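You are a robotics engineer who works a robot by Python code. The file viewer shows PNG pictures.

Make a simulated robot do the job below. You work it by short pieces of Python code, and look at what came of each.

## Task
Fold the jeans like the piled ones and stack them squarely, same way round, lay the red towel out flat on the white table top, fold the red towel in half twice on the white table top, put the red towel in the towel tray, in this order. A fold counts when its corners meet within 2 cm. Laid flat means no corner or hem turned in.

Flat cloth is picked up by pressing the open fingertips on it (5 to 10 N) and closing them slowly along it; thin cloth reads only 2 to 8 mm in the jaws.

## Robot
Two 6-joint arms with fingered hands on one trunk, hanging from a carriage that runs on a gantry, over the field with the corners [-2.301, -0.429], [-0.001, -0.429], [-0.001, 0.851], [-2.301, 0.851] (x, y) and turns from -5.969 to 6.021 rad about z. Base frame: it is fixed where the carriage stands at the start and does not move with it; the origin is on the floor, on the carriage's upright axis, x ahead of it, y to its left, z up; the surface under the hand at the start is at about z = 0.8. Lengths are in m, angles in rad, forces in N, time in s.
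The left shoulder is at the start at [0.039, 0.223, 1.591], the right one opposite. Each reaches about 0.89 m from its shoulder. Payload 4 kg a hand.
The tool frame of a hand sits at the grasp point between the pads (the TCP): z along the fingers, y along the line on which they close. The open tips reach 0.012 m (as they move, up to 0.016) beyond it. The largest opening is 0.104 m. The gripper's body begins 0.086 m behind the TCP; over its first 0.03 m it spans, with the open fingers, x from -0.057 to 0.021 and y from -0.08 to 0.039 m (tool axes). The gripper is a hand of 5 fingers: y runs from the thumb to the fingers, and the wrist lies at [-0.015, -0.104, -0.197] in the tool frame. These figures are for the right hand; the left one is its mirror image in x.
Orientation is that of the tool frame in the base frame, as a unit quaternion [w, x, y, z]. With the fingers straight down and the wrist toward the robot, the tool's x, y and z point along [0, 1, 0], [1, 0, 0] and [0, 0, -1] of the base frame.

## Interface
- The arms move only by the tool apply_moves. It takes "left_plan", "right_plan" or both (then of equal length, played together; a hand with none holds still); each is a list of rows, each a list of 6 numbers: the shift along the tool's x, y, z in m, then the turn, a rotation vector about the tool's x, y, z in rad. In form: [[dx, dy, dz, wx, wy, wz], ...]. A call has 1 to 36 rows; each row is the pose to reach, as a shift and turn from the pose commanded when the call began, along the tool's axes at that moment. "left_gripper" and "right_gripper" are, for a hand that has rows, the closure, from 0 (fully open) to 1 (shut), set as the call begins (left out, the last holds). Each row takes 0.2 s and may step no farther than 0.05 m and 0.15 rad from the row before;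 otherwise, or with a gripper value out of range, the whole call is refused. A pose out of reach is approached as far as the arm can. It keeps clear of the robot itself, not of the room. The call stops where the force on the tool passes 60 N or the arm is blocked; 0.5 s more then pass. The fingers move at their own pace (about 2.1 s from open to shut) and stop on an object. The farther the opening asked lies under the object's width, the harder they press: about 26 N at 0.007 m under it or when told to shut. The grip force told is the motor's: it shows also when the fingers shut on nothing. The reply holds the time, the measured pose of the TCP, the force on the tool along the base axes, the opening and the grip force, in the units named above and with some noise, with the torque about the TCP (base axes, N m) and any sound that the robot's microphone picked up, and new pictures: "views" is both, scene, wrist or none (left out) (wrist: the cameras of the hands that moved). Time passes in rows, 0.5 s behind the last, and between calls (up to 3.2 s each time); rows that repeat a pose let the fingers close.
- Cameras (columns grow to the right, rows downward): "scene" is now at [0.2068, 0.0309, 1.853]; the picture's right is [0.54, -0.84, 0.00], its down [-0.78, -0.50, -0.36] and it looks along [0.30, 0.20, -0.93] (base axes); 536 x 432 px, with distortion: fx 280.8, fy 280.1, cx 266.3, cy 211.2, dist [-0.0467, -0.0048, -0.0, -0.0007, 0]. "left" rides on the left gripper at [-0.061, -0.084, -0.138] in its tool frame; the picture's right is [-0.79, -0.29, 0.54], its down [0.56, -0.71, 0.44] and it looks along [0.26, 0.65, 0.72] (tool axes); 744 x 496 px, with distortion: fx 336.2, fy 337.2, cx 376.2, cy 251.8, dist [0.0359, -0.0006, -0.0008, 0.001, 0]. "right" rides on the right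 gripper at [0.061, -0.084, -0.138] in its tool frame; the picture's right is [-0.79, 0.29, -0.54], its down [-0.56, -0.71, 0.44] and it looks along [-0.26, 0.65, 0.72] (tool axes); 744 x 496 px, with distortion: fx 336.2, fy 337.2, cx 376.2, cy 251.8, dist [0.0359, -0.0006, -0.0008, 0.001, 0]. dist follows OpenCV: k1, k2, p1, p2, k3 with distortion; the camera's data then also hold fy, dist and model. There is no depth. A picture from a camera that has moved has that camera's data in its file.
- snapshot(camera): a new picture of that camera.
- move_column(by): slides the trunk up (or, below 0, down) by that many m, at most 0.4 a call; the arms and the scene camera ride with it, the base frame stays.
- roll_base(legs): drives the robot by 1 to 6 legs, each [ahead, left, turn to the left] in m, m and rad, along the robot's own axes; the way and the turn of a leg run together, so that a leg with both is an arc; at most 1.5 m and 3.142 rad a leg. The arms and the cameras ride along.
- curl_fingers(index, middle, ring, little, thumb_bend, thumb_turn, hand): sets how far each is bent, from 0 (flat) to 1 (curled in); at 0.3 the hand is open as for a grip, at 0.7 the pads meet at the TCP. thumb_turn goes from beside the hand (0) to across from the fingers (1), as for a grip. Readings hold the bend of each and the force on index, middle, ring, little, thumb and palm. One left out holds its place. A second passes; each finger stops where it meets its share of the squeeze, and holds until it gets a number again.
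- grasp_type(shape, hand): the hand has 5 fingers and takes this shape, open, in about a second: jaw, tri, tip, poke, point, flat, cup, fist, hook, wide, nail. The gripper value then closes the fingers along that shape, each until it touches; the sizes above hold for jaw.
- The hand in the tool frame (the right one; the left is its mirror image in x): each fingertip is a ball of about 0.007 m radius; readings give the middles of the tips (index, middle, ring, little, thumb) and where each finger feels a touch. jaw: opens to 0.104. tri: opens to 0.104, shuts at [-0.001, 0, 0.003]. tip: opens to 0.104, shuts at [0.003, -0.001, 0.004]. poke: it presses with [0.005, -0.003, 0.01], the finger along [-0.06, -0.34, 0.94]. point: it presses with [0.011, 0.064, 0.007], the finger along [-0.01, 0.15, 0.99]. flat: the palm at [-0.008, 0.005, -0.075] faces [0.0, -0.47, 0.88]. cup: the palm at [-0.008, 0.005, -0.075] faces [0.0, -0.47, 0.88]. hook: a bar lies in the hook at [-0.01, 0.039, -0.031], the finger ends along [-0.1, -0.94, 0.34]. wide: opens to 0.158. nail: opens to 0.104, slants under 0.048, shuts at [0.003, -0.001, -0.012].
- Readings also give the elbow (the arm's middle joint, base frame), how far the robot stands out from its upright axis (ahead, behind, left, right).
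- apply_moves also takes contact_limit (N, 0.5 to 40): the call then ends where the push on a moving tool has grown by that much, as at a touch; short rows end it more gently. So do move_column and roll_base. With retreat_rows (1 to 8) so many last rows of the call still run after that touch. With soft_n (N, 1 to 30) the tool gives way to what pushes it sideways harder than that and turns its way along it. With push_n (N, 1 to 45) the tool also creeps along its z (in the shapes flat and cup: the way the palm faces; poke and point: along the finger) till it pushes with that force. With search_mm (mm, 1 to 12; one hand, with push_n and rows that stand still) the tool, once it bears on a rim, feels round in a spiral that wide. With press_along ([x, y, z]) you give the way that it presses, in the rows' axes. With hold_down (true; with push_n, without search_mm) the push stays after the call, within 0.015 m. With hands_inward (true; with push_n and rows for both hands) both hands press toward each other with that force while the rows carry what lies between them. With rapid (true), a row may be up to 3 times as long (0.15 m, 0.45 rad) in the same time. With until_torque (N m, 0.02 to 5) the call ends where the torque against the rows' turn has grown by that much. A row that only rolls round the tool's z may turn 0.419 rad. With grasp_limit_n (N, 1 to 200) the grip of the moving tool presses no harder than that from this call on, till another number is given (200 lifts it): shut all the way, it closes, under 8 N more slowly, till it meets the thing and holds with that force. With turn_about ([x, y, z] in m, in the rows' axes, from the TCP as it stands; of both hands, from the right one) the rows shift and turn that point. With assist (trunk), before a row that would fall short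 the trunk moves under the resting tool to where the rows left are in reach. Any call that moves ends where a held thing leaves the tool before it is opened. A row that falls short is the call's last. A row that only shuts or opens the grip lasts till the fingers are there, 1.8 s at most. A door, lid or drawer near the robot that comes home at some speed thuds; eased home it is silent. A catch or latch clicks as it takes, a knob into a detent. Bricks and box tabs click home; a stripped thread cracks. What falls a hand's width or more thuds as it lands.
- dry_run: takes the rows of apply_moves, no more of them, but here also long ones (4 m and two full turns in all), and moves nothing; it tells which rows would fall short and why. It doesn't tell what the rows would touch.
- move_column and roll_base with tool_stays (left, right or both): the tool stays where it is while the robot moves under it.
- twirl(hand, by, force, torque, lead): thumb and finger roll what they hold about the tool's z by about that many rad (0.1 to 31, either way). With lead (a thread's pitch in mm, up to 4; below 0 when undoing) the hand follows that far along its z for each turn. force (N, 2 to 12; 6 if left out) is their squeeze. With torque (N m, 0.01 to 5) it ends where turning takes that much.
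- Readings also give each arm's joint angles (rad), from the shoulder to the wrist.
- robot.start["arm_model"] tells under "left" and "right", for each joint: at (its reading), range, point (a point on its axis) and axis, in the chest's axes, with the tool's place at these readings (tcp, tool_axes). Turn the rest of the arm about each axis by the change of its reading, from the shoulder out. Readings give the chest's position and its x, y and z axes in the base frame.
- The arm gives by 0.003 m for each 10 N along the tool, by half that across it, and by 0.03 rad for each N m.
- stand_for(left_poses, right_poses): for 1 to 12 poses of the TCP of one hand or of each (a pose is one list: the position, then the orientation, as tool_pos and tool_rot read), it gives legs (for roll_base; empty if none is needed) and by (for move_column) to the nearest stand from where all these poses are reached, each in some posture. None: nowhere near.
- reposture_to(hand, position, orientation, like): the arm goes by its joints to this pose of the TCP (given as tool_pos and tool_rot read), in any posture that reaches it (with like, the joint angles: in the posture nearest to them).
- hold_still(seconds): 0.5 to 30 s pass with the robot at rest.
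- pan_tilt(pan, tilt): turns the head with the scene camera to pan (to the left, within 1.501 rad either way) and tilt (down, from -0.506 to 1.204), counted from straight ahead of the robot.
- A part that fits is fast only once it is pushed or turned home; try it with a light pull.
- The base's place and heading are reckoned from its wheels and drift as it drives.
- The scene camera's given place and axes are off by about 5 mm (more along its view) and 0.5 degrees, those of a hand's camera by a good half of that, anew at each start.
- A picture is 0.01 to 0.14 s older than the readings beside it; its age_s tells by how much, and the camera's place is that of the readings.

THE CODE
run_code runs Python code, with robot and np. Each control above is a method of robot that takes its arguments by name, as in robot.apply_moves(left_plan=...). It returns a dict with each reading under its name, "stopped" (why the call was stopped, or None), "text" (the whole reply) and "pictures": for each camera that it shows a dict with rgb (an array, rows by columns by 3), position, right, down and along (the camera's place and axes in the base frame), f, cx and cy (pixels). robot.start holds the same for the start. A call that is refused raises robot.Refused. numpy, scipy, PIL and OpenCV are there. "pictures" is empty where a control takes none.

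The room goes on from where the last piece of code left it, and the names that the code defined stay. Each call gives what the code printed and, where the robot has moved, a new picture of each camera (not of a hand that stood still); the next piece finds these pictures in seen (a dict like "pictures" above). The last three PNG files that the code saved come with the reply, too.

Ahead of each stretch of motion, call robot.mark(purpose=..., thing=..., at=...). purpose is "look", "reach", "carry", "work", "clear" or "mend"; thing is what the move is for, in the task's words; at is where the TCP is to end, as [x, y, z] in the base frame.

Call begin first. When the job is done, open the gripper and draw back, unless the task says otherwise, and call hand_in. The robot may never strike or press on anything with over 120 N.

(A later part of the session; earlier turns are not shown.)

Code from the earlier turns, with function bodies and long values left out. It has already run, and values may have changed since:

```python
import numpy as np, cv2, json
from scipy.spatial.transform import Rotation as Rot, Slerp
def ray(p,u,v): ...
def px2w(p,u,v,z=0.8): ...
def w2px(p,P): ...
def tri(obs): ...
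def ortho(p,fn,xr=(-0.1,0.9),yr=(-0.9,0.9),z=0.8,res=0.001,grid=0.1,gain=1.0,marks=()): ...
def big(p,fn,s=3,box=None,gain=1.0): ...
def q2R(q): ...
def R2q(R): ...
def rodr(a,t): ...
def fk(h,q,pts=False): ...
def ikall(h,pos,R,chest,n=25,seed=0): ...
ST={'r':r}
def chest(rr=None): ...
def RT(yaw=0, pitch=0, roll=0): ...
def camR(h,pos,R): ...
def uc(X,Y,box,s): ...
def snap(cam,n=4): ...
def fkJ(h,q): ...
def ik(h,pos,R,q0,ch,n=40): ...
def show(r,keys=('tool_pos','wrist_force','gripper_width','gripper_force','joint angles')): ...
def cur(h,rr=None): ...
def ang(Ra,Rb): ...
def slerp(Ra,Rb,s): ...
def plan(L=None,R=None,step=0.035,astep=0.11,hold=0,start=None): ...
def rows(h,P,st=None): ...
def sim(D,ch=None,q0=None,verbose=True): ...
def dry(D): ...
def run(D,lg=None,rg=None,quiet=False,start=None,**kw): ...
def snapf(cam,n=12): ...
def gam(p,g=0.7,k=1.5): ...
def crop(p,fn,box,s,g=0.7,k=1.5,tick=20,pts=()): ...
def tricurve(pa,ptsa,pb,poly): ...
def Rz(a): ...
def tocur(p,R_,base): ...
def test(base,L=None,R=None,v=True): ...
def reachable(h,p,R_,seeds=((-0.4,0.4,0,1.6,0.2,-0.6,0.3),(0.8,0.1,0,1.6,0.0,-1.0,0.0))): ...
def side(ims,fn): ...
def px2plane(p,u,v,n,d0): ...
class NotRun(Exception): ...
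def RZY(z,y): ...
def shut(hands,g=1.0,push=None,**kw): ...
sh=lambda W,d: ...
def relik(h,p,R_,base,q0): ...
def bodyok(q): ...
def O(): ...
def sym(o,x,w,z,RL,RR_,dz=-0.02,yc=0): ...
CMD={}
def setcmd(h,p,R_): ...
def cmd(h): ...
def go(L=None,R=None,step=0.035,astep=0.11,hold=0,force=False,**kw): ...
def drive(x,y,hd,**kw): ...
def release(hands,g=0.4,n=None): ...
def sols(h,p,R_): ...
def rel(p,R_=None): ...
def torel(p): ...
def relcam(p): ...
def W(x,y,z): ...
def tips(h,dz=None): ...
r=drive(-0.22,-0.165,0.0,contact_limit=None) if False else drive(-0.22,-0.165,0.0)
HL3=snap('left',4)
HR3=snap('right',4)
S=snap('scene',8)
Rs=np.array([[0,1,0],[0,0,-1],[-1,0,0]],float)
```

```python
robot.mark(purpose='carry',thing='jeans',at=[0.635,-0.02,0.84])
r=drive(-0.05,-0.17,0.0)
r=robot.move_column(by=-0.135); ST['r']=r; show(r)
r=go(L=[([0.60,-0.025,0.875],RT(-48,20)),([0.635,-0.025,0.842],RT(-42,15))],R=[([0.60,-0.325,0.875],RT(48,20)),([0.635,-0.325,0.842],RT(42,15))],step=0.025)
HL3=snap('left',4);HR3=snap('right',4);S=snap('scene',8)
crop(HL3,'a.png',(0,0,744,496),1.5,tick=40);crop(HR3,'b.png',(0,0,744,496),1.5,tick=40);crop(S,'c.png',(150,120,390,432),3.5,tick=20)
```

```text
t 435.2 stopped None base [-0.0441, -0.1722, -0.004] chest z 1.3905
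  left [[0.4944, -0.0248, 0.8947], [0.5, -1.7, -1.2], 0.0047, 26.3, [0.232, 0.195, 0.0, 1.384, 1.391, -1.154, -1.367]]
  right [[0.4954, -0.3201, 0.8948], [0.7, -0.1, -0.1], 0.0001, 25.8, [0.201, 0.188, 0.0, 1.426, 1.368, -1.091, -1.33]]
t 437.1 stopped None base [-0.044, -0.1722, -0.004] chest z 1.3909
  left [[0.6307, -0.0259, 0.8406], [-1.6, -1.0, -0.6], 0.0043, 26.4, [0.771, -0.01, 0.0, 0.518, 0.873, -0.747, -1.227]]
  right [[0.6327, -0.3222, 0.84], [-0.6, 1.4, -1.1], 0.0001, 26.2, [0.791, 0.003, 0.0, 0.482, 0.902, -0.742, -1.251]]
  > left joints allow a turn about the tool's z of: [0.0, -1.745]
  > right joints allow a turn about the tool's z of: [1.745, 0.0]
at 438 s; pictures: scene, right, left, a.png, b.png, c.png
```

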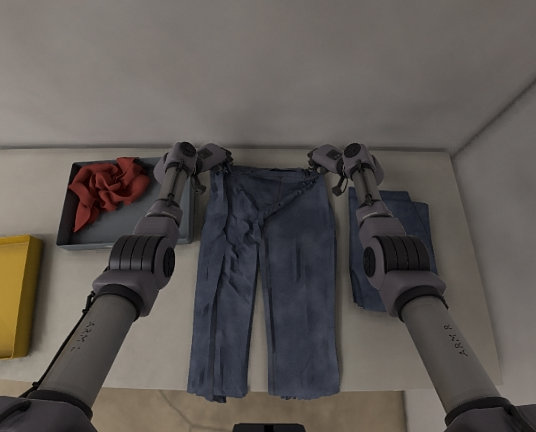

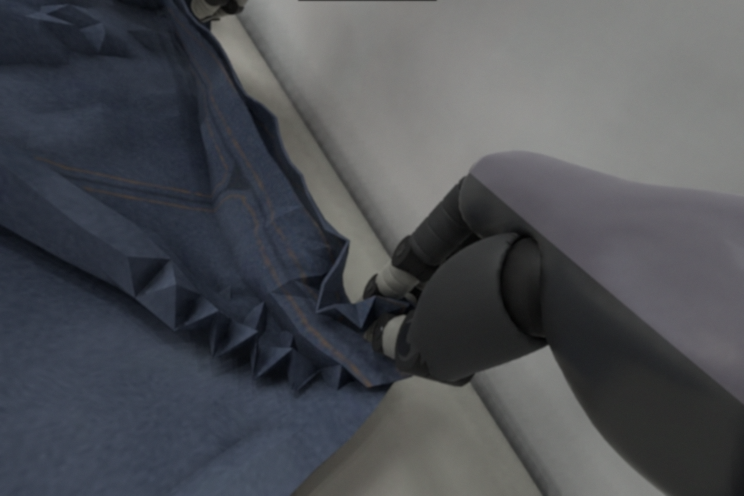

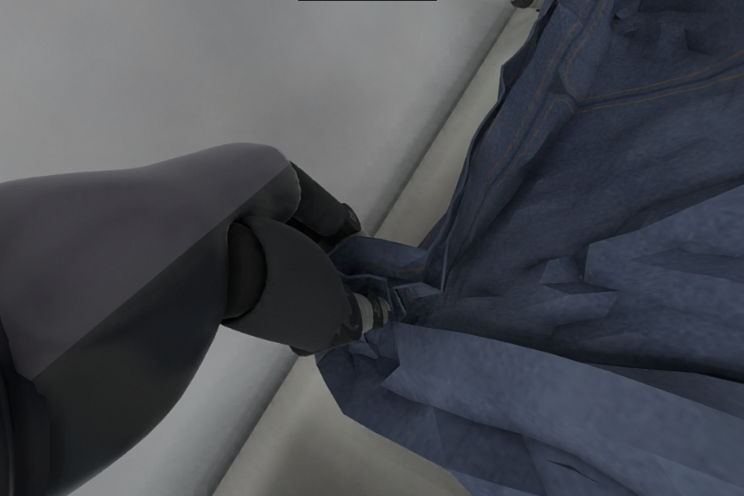

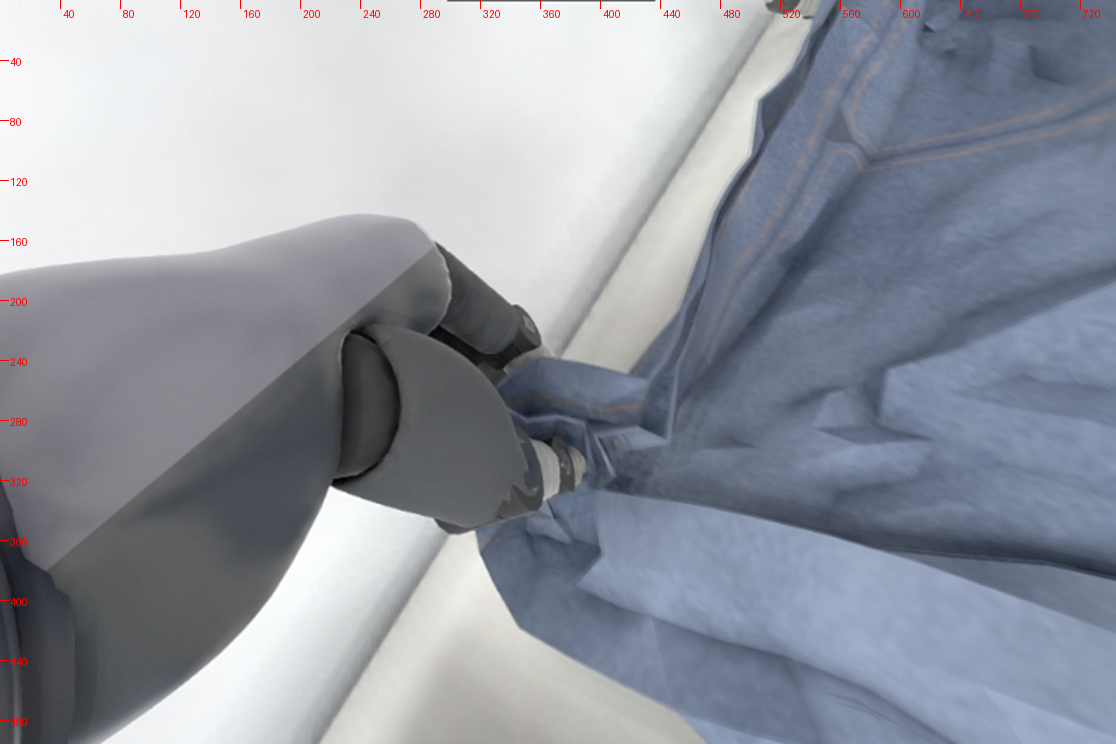

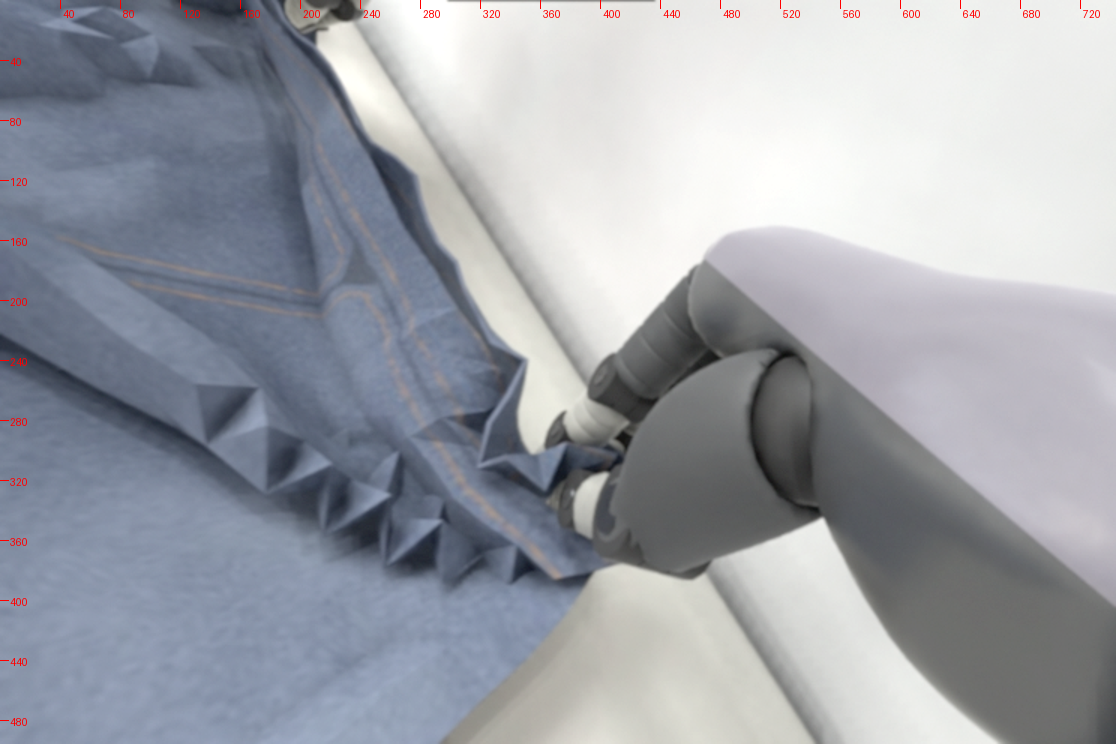

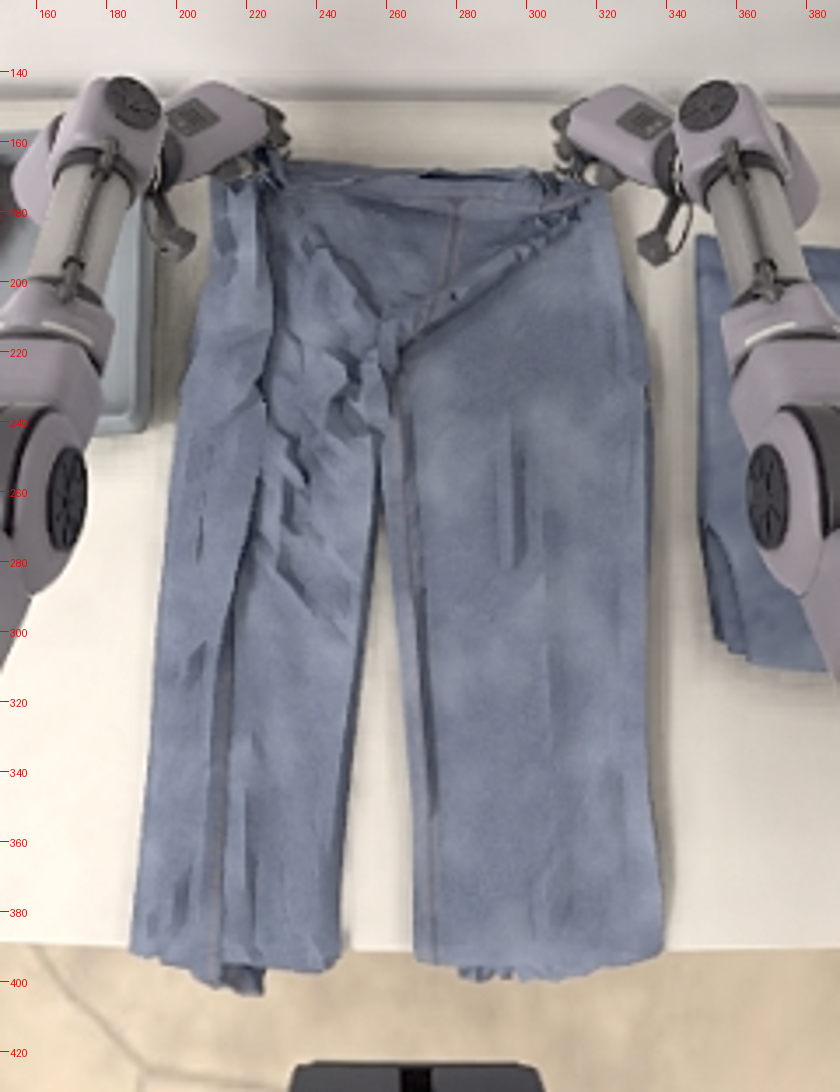

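```python
robot.mark(purpose='clear',thing='jeans: left waist corner',at=[0.60,0.0,0.95])
r=release(['left'],0.35)
r=go(L=[([0.625,-0.02,0.88],RT(-42,12)),([0.59,0.0,0.96],RT(-50,8))],step=0.025)
HL3=snap('left',6);HR3=snap('right',4);S=snap('scene',8)
crop(HL3,'a.png',(0,0,744,496),1.7,tick=40);crop(HR3,'b.png',(0,0,744,496),1.5,tick=40);crop(S,'c.png',(150,120,390,432),3.5,tick=20)
```

```text
t 442.0 stopped None base [-0.0441, -0.1722, -0.004] chest z 1.3909
  left [[0.5858, -0.002, 0.9588], [0.1, 0.9, 0.2], 0.0672, 0.0, [0.548, 0.009, 0.0, 1.312, 0.595, -1.339, -0.853]]
  right [[0.6324, -0.3224, 0.8399], [-0.2, 0.4, -0.8], 0.0001, 25.7, [0.787, 0.003, 0.0, 0.49, 0.897, -0.745, -1.248]]
  > left joints allow a turn about the tool's z of: [0.873, -0.873]
at 442 s; pictures: scene, left, a.png, b.png, c.png
```

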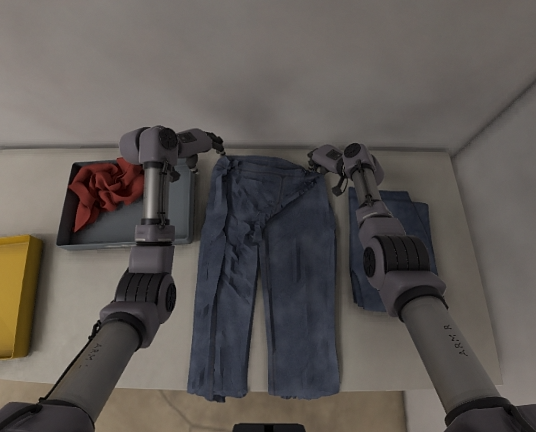

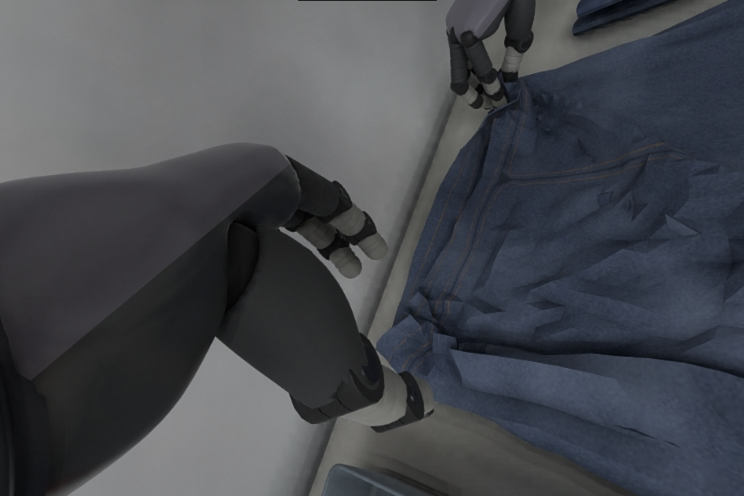

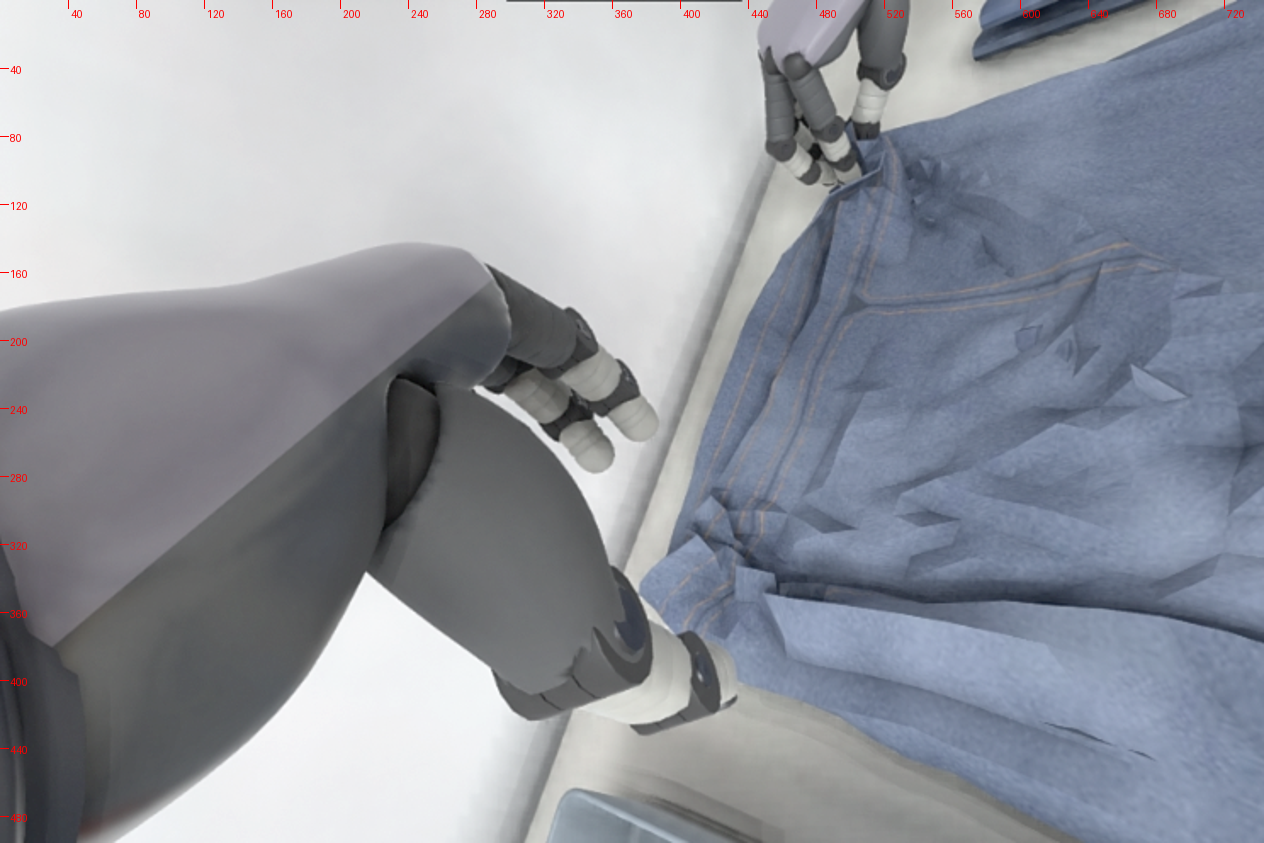

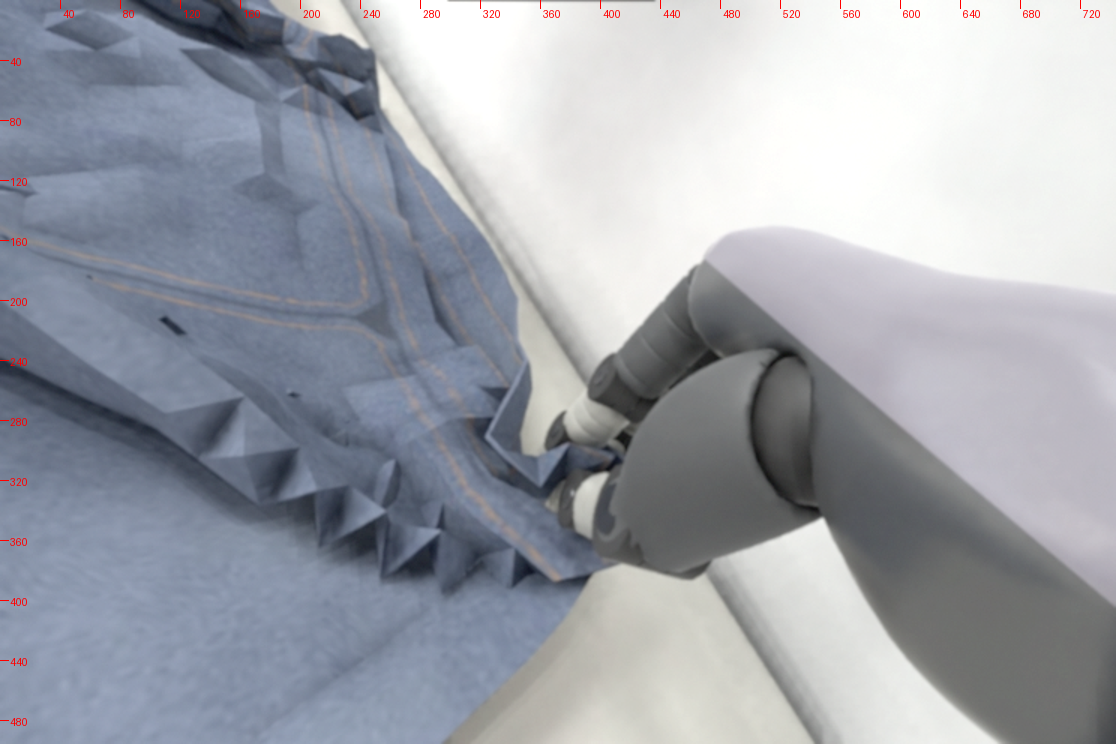

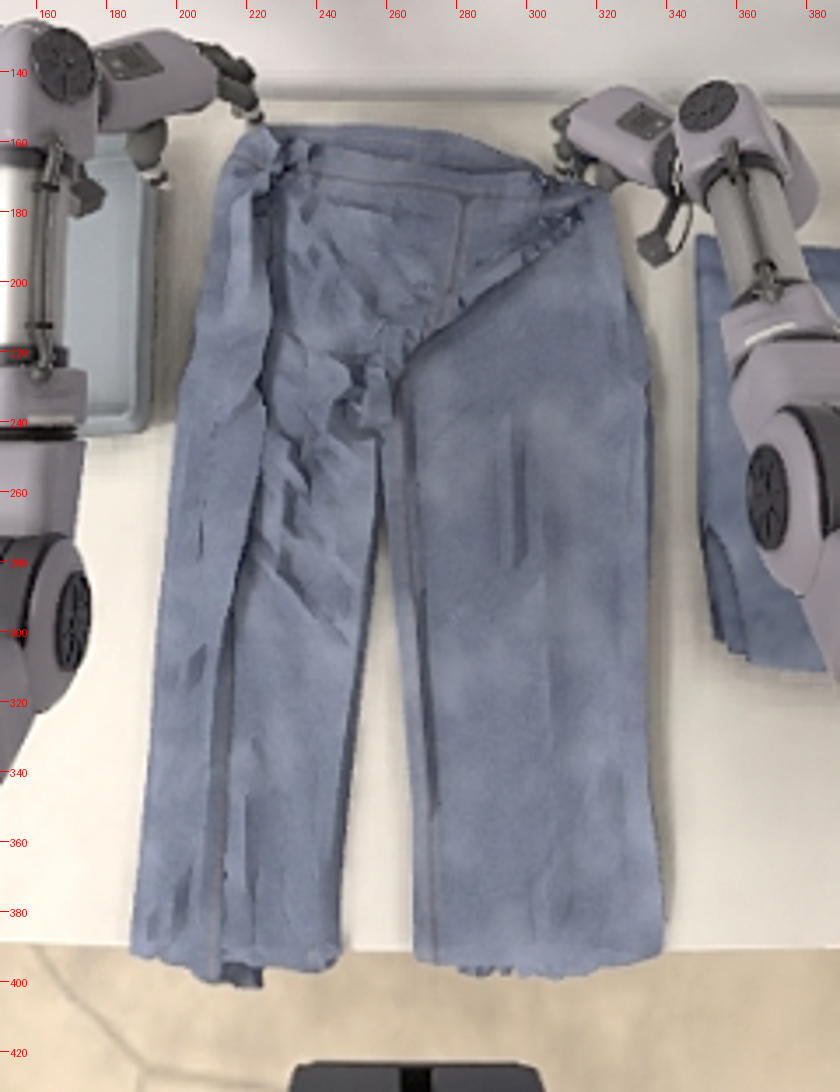

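```python
HL3=snap('left',16)
crop(HL3,'a.png',(360,250,560,420),6,tick=10,g=0.6,k=1.8)
ortho(gam(HL3,0.6,1.8),'b.png',(0.3,0.76),(-0.42,0.1),z=0.82,res=0.0005,grid=0.05)
S=snap('scene',16)
ortho(gam(S,0.6,1.5),'c.png',(-0.06,0.76),(-0.5,0.15),z=0.815,res=0.0008,grid=0.05)
```

```text
at 442 s; pictures: a.png, b.png, c.png
```

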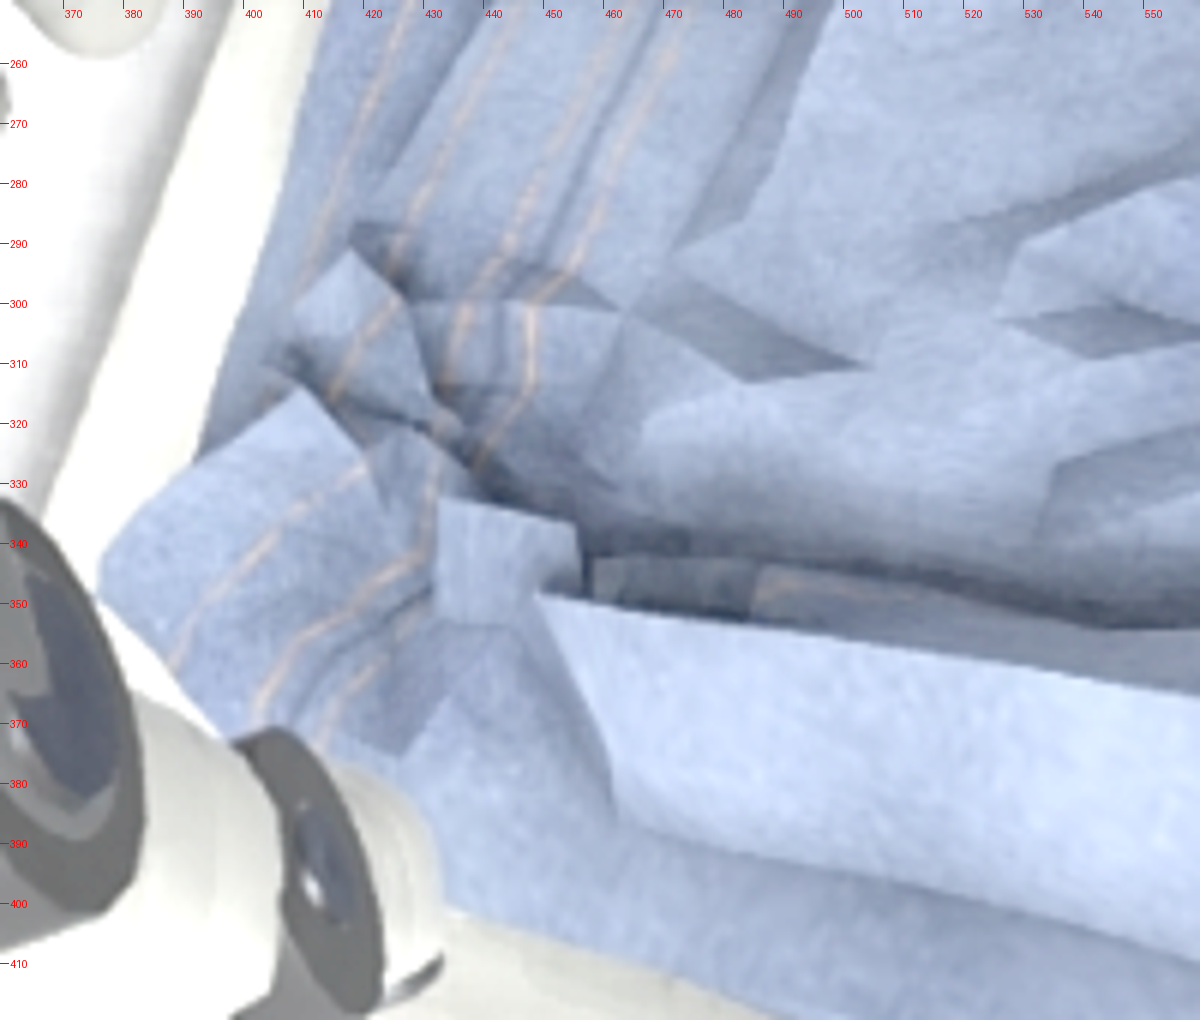

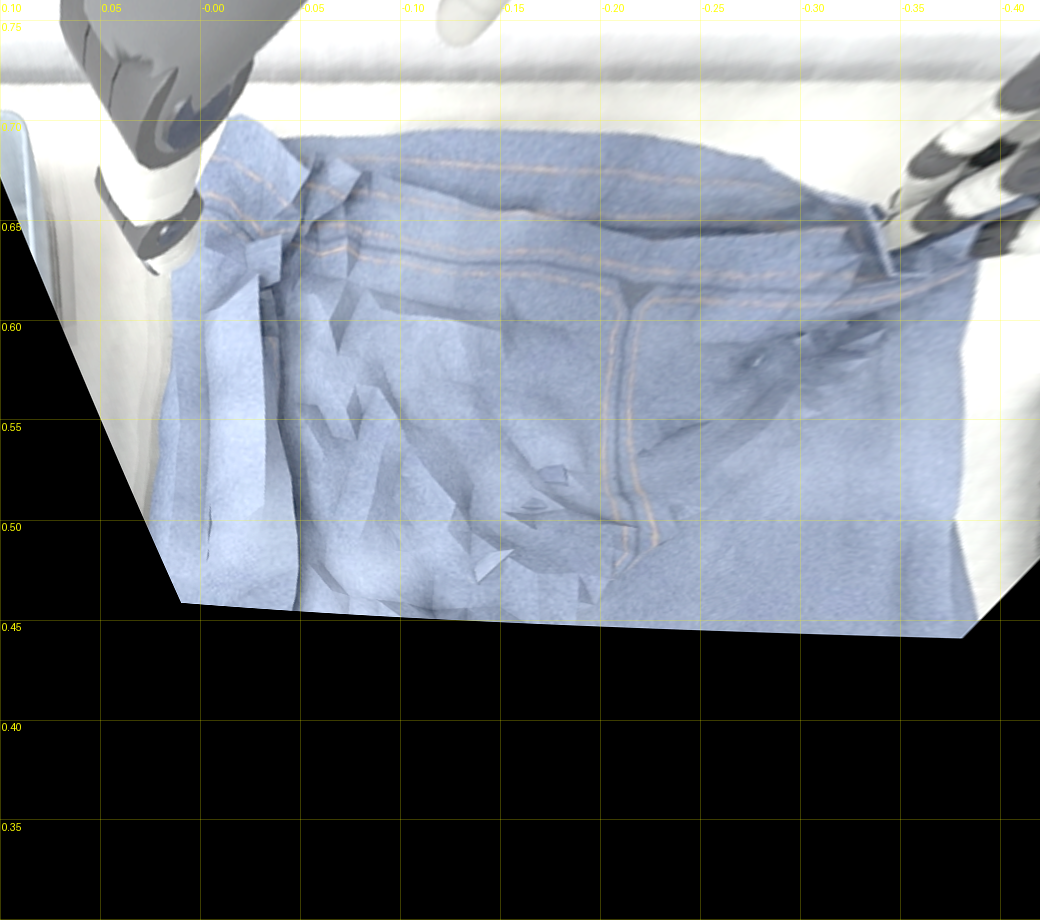

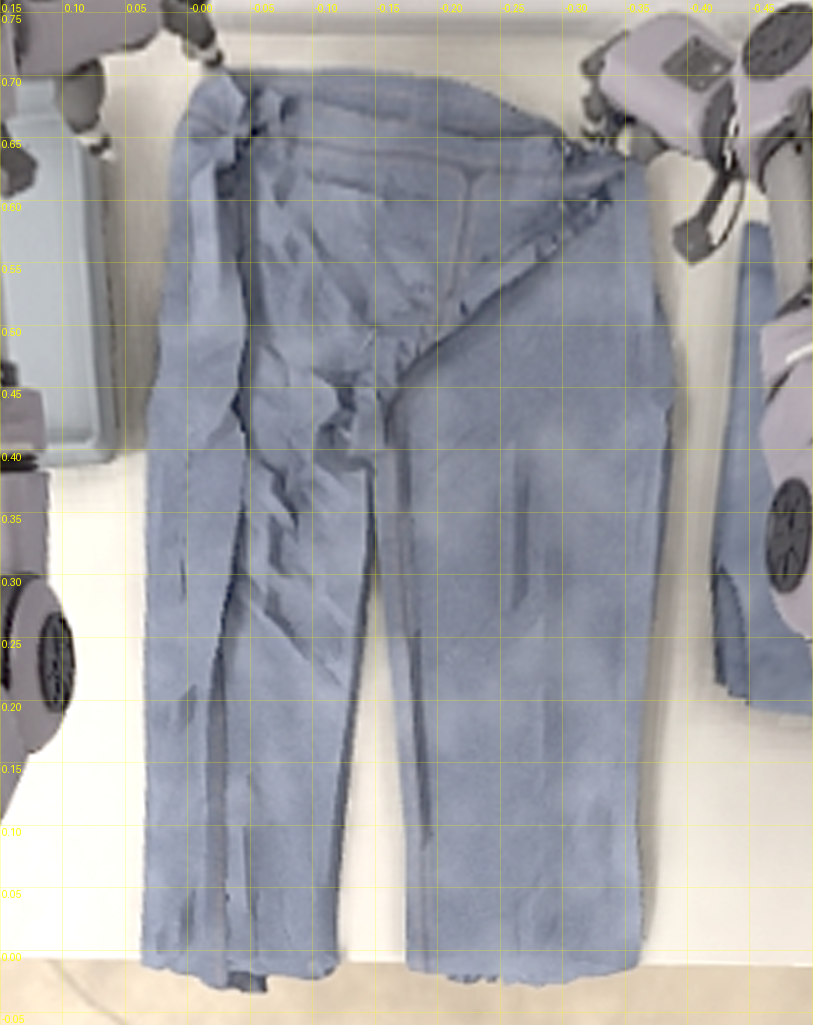

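```python
def RL_(yaw,pitch=0,lean=0):
    # lean: fingers tilt toward +X of the world by this many degrees
    return Rot.from_euler('y',-lean,degrees=True).as_matrix()@RT(yaw,pitch)
print(RL_(-90,0,15)[:,2])
for base in [(-0.005,-0.172,0,1.39),(-0.005,-0.172,0,1.33),(-0.005,-0.172,0,1.28)]:
    q,e=relik('right',*cur('right'),base,ST['r']['right_joint angles']); print(base,'right',q.round(2),round(e,4))
    for yw,pt,ln in [(-90,0,15),(-80,0,15),(-80,0,25),(-70,0,20)]:
        q,e=relik('left',np.array([0.66,-0.045,0.825]),RL_(yw,pt,ln),base,ST['r']['left_joint angles']); print('   ',yw,pt,ln,q.round(2),round(e,4))
for o in [[(HL3,410,314),(S,229,160)],[(HL3,418,291),(S,237,160)],[(HL3,376,345),(S,224,155)]]:
    print(tri(o))
crop(S,'a.png',(200,145,260,200),16,tick=5,g=0.6,k=1.6)
crop(HR3,'b.png',(120,0,280,110),7,tick=10,g=0.6,k=1.8)
```

```text
[ 0.259  0.    -0.966]
(-0.005, -0.172, 0, 1.39) right [ 0.51 -0.01  0.    0.97  0.74 -0.88 -1.03] 0.0
    -90 0 15 [ 0.74 -0.06  0.    0.68  0.6  -1.18 -1.76] 0.0313
    -80 0 15 [ 0.74 -0.06  0.    0.64  0.63 -1.06 -1.65] 0.0201
    -80 0 25 [ 0.8  -0.05  0.    0.46  0.81 -0.86 -1.94] 0.0002
    -70 0 20 [ 0.78 -0.06  0.    0.5   0.78 -0.83 -1.72] 0.0
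(-0.005, -0.172, 0, 1.33) right [ 0.46 -0.02  0.    1.23  0.63 -1.03 -0.87] 0.0
    -90 0 15 [ 1.03 -0.06  0.    0.24  0.69 -1.09 -1.88] 0.0016
    -80 0 15 [ 0.8  -0.06  0.    0.68  0.64 -1.15 -1.61] 0.0
    -80 0 25 [ 0.63 -0.07  0.    0.94  0.64 -1.1  -1.68] 0.0
    -70 0 20 [ 0.63 -0.08  0.    0.95  0.61 -1.06 -1.47] 0.0001
(-0.005, -0.172, 0, 1.28) right [ 0.46 -0.03  0.    1.38  0.58 -1.16 -0.77] 0.0
    -90 0 15 [ 0.83 -0.07  0.    0.79  0.6  -1.37 -1.66] 0.0
    -80 0 15 [ 0.74 -0.07  0.    0.94  0.59 -1.32 -1.49] 0.0
    -80 0 25 [ 0.61 -0.08  0.    1.14  0.59 -1.24 -1.57] 0.0
    -70 0 20 [ 0.6  -0.09  0.    1.14  0.56 -1.2  -1.36] 0.0
(array([ 0.667, -0.049,  0.836]), [0.00466361158514693, 0.004663611585147242])
(array([ 0.67 , -0.075,  0.832]), [0.0045323285490559756, 0.004532328549055821])
(array([ 0.716, -0.022,  0.801]), [0.0018276560187382273, 0.0018276560187381382])
at 442 s; pictures: a.png, b.png
```

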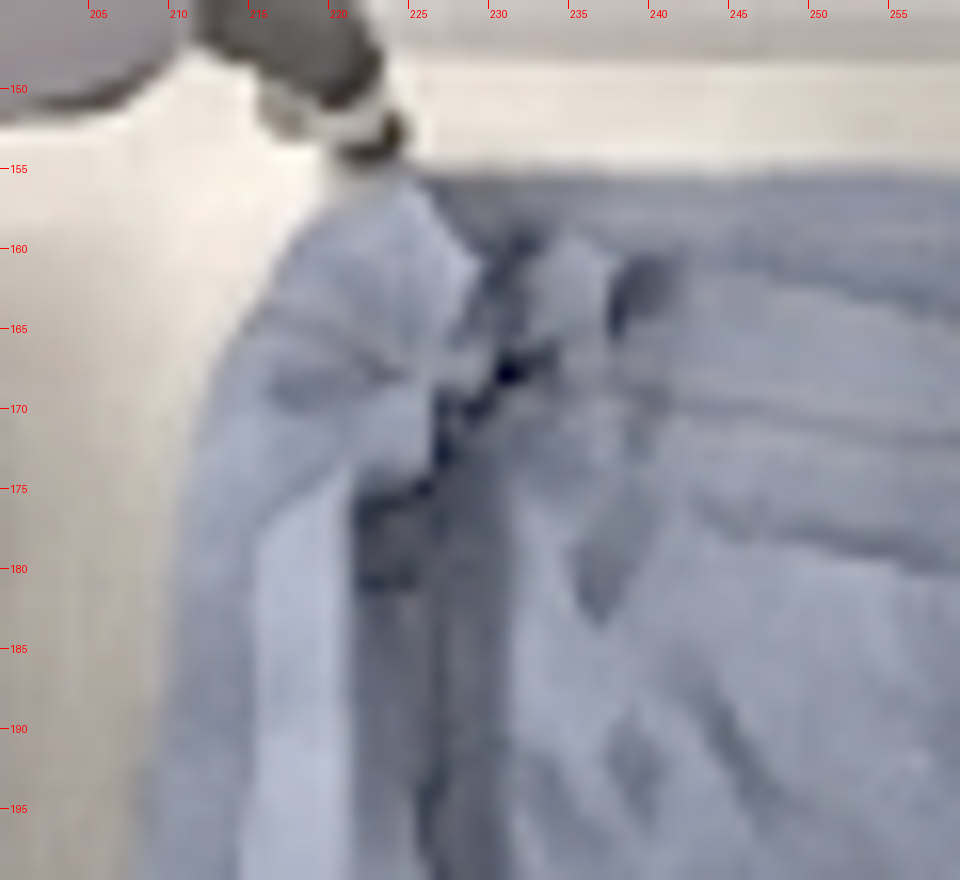

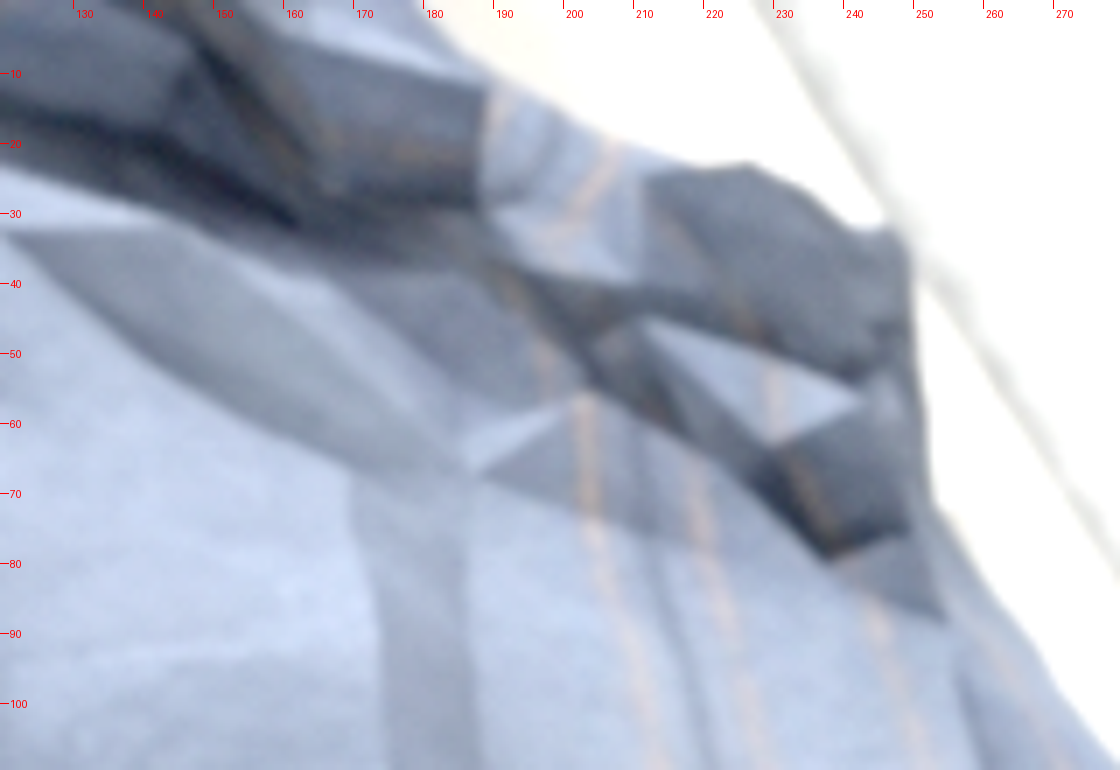

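```python
for a,b in [((432,332),(188,12)),((455,336),(165,7)),((410,314),(226,23)),((418,291),(243,57)),((418,291),(230,64)),((427,300),(211,45)),((421,326),(211,25)),((376,345),(247,32)),((463,302),(187,67)),((448,300),(203,56)),((449,348),(140,0)),((486,344),(147,5))]:
    X,e=tri([(HL3,*a),(HR3,*b)]); print(a,b,X.round(3),np.round(e,4))
```

```text
(432, 332) (188, 12) [ 0.634 -0.036  0.833] [0.001 0.001]
(455, 336) (165, 7) [ 0.617 -0.038  0.829] [0.001 0.001]
(410, 314) (226, 23) [ 0.657 -0.047  0.842] [0. 0.]
(418, 291) (243, 57) [ 0.664 -0.074  0.833] [0. 0.]
(418, 291) (230, 64) [ 0.661 -0.075  0.827] [0.006 0.006]
(427, 300) (211, 45) [ 0.647 -0.065  0.831] [0.004 0.004]
(421, 326) (211, 25) [ 0.649 -0.041  0.833] [0.001 0.001]
(376, 345) (247, 32) [ 0.692 -0.015  0.832] [0. 0.]
(463, 302) (187, 67) [ 0.627 -0.077  0.81 ] [0. 0.]
(448, 300) (203, 56) [ 0.636 -0.073  0.821] [0. 0.]
(449, 348) (140, 0) [ 0.612 -0.027  0.825] [0.007 0.007]
(486, 344) (147, 5) [ 0.599 -0.04   0.822] [0.008 0.008]
at 442 s; pictures: none, as the robot has not moved
```

```python
robot.mark(purpose='reach',thing='jeans: left side seam at the waistband',at=[0.645,-0.043,0.822])
r=robot.move_column(by=-0.07,tool_stays='both'); ST['r']=r; show(r)
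r=robot.roll_base(legs=[[0.03,0,0]],tool_stays='both'); ST['r']=r; show(r); CMD.clear()
RLg=RL_(-85,0,15)
r=go(L=[([0.645,-0.043,0.87],RLg)],lg=0.52)
HL4=snap('left',8);HR4=snap('right',6)
crop(HL4,'a.png',(280,180,620,496),3.2,tick=20,pts=tips('left',0.818)+[[0.634,-0.036,0.833],[0.657,-0.047,0.842]],g=0.6,k=1.8)
```

```text
t 443.9 stopped None base [-0.0441, -0.1722, -0.004] chest z 1.3202
  left [[0.5843, -0.0026, 0.9592], [-0.5, -0.8, 0.4], 0.0672, 0.0, [0.588, 0.007, 0.0, 1.471, 0.576, -1.504, -0.742]]
  right [[0.6326, -0.322, 0.8399], [-0.6, 0.9, 0.1], 0.0001, 25.9, [0.623, -0.014, 0.0, 0.995, 0.668, -0.981, -0.92]]
t 445.4 stopped None base [-0.0147, -0.1713, 0.001] chest z 1.3192
  left [[0.5849, -0.0011, 0.9578], [0.3, -0.1, -0.7], 0.0672, 0.0, [0.503, 0.009, 0.0, 1.616, 0.578, -1.553, -0.71]]
  right [[0.6326, -0.3222, 0.8396], [-0.4, 0.9, -0.4], 0.0001, 26.1, [0.506, -0.017, 0.0, 1.187, 0.637, -1.04, -0.866]]
t 447.1 stopped None base [-0.0146, -0.1713, 0.001] chest z 1.3192
  left [[0.6435, -0.0442, 0.8696], [-0.5, 0.2, 0.2], 0.0498, 0.0, [0.764, -0.07, 0.0, 0.92, 0.595, -1.377, -1.553]]
  right [[0.6329, -0.3222, 0.8395], [-1.4, 0.8, 1.2], 0.0001, 26.1, [0.506, -0.017, 0.0, 1.187, 0.635, -1.038, -0.866]]
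  > left joints allow a turn about the tool's z of: [0.349, -1.047]
at 447 s; pictures: scene, left, a.png
```

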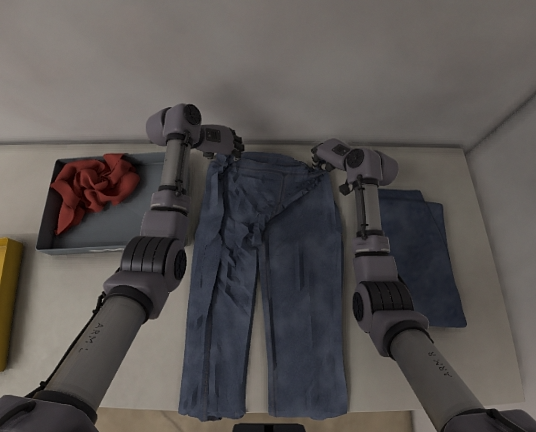

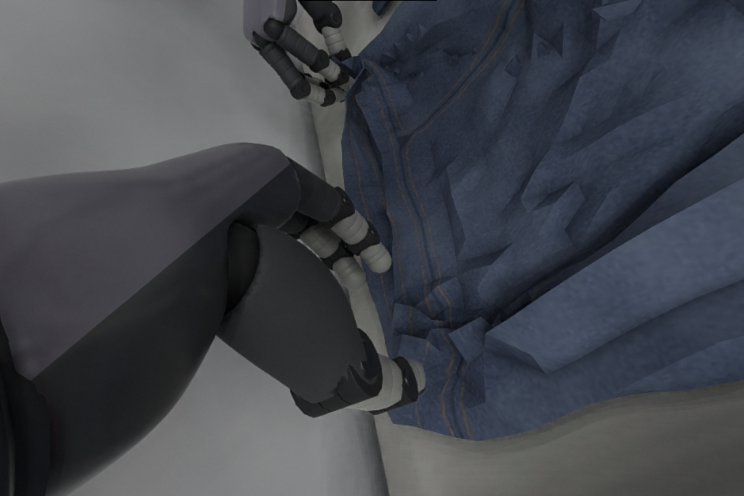

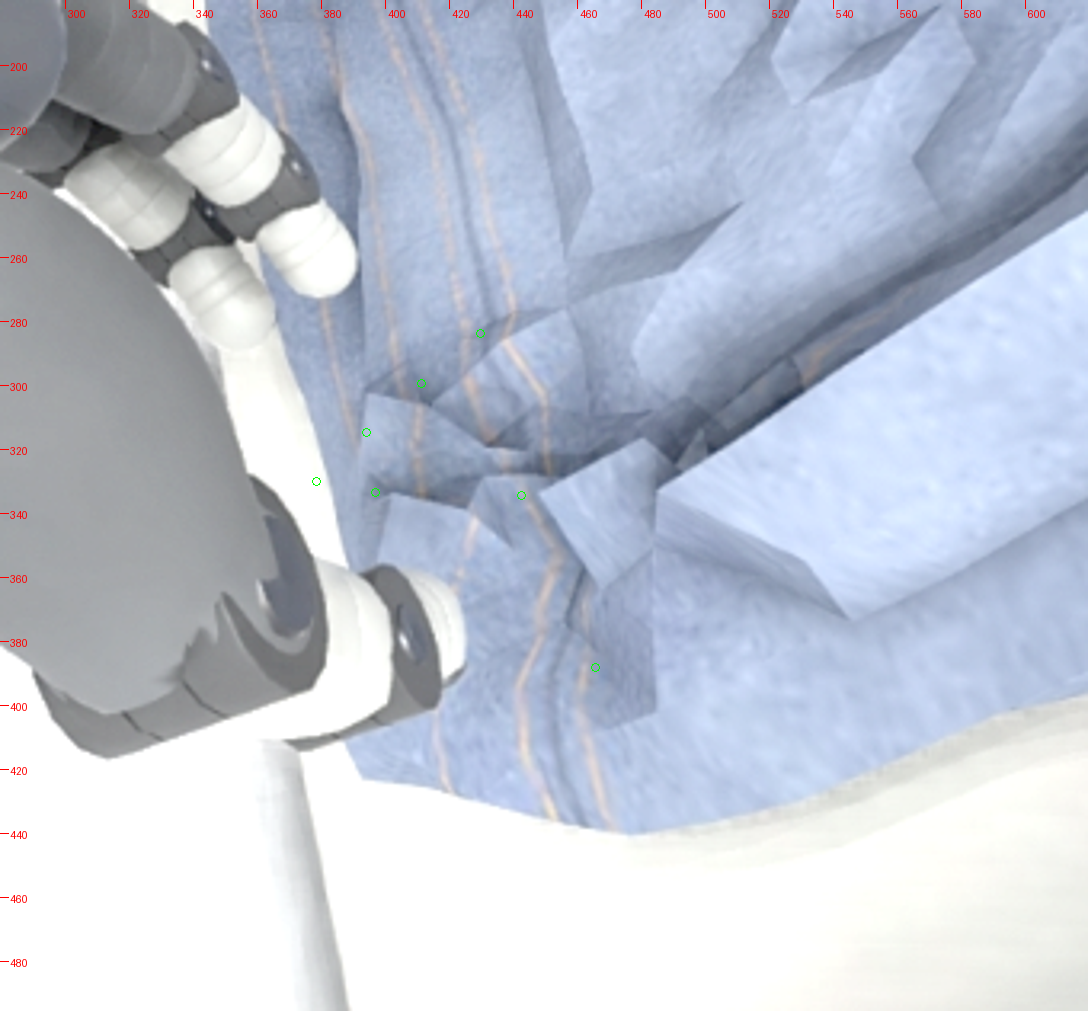

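```python
r=go(L=[([0.645,-0.043,0.836],RLg)],step=0.02,quiet=True)
r=go(L=[([0.645,-0.043,0.8215],RLg)],step=0.005,contact_limit=4)
r=shut(['left']); show(r)
HL4=snap('left',8);HR4=snap('right',6)
crop(HL4,'a.png',(280,180,620,496),3.2,tick=20,g=0.6,k=1.8);crop(HR4,'b.png',(100,0,300,130),5,tick=20,g=0.6,k=1.8)
```

```text
t 448.9 stopped None base [-0.0146, -0.1713, 0.001] chest z 1.3192
  left [[0.6448, -0.0431, 0.8221], [0.3, -0.2, -0.3], 0.0498, 0.1, [0.822, -0.063, 0.0, 0.667, 0.635, -1.215, -1.672]]
  right [[0.6329, -0.3223, 0.8395], [-0.5, 0.7, -1.3], 0.0001, 26.5, [0.506, -0.017, 0.0, 1.185, 0.637, -1.038, -0.867]]
  > left joints allow a turn about the tool's z of: [0.0, -1.222]
t 450.6 stopped None base [-0.0146, -0.1713, 0.001] chest z 1.3192
  left [[0.6447, -0.0432, 0.8223], [-0.1, 0.0, 0.7], 0.0069, 0.1, [0.82, -0.063, 0.0, 0.668, 0.635, -1.216, -1.67]]
  right [[0.6329, -0.3223, 0.8396], [-1.8, 0.8, -0.4], 0.0001, 26.1, [0.506, -0.017, 0.0, 1.185, 0.637, -1.038, -0.867]]
  > left joints allow a turn about the tool's z of: [0.0, -1.222]
at 451 s; pictures: scene, left, a.png, b.png
```

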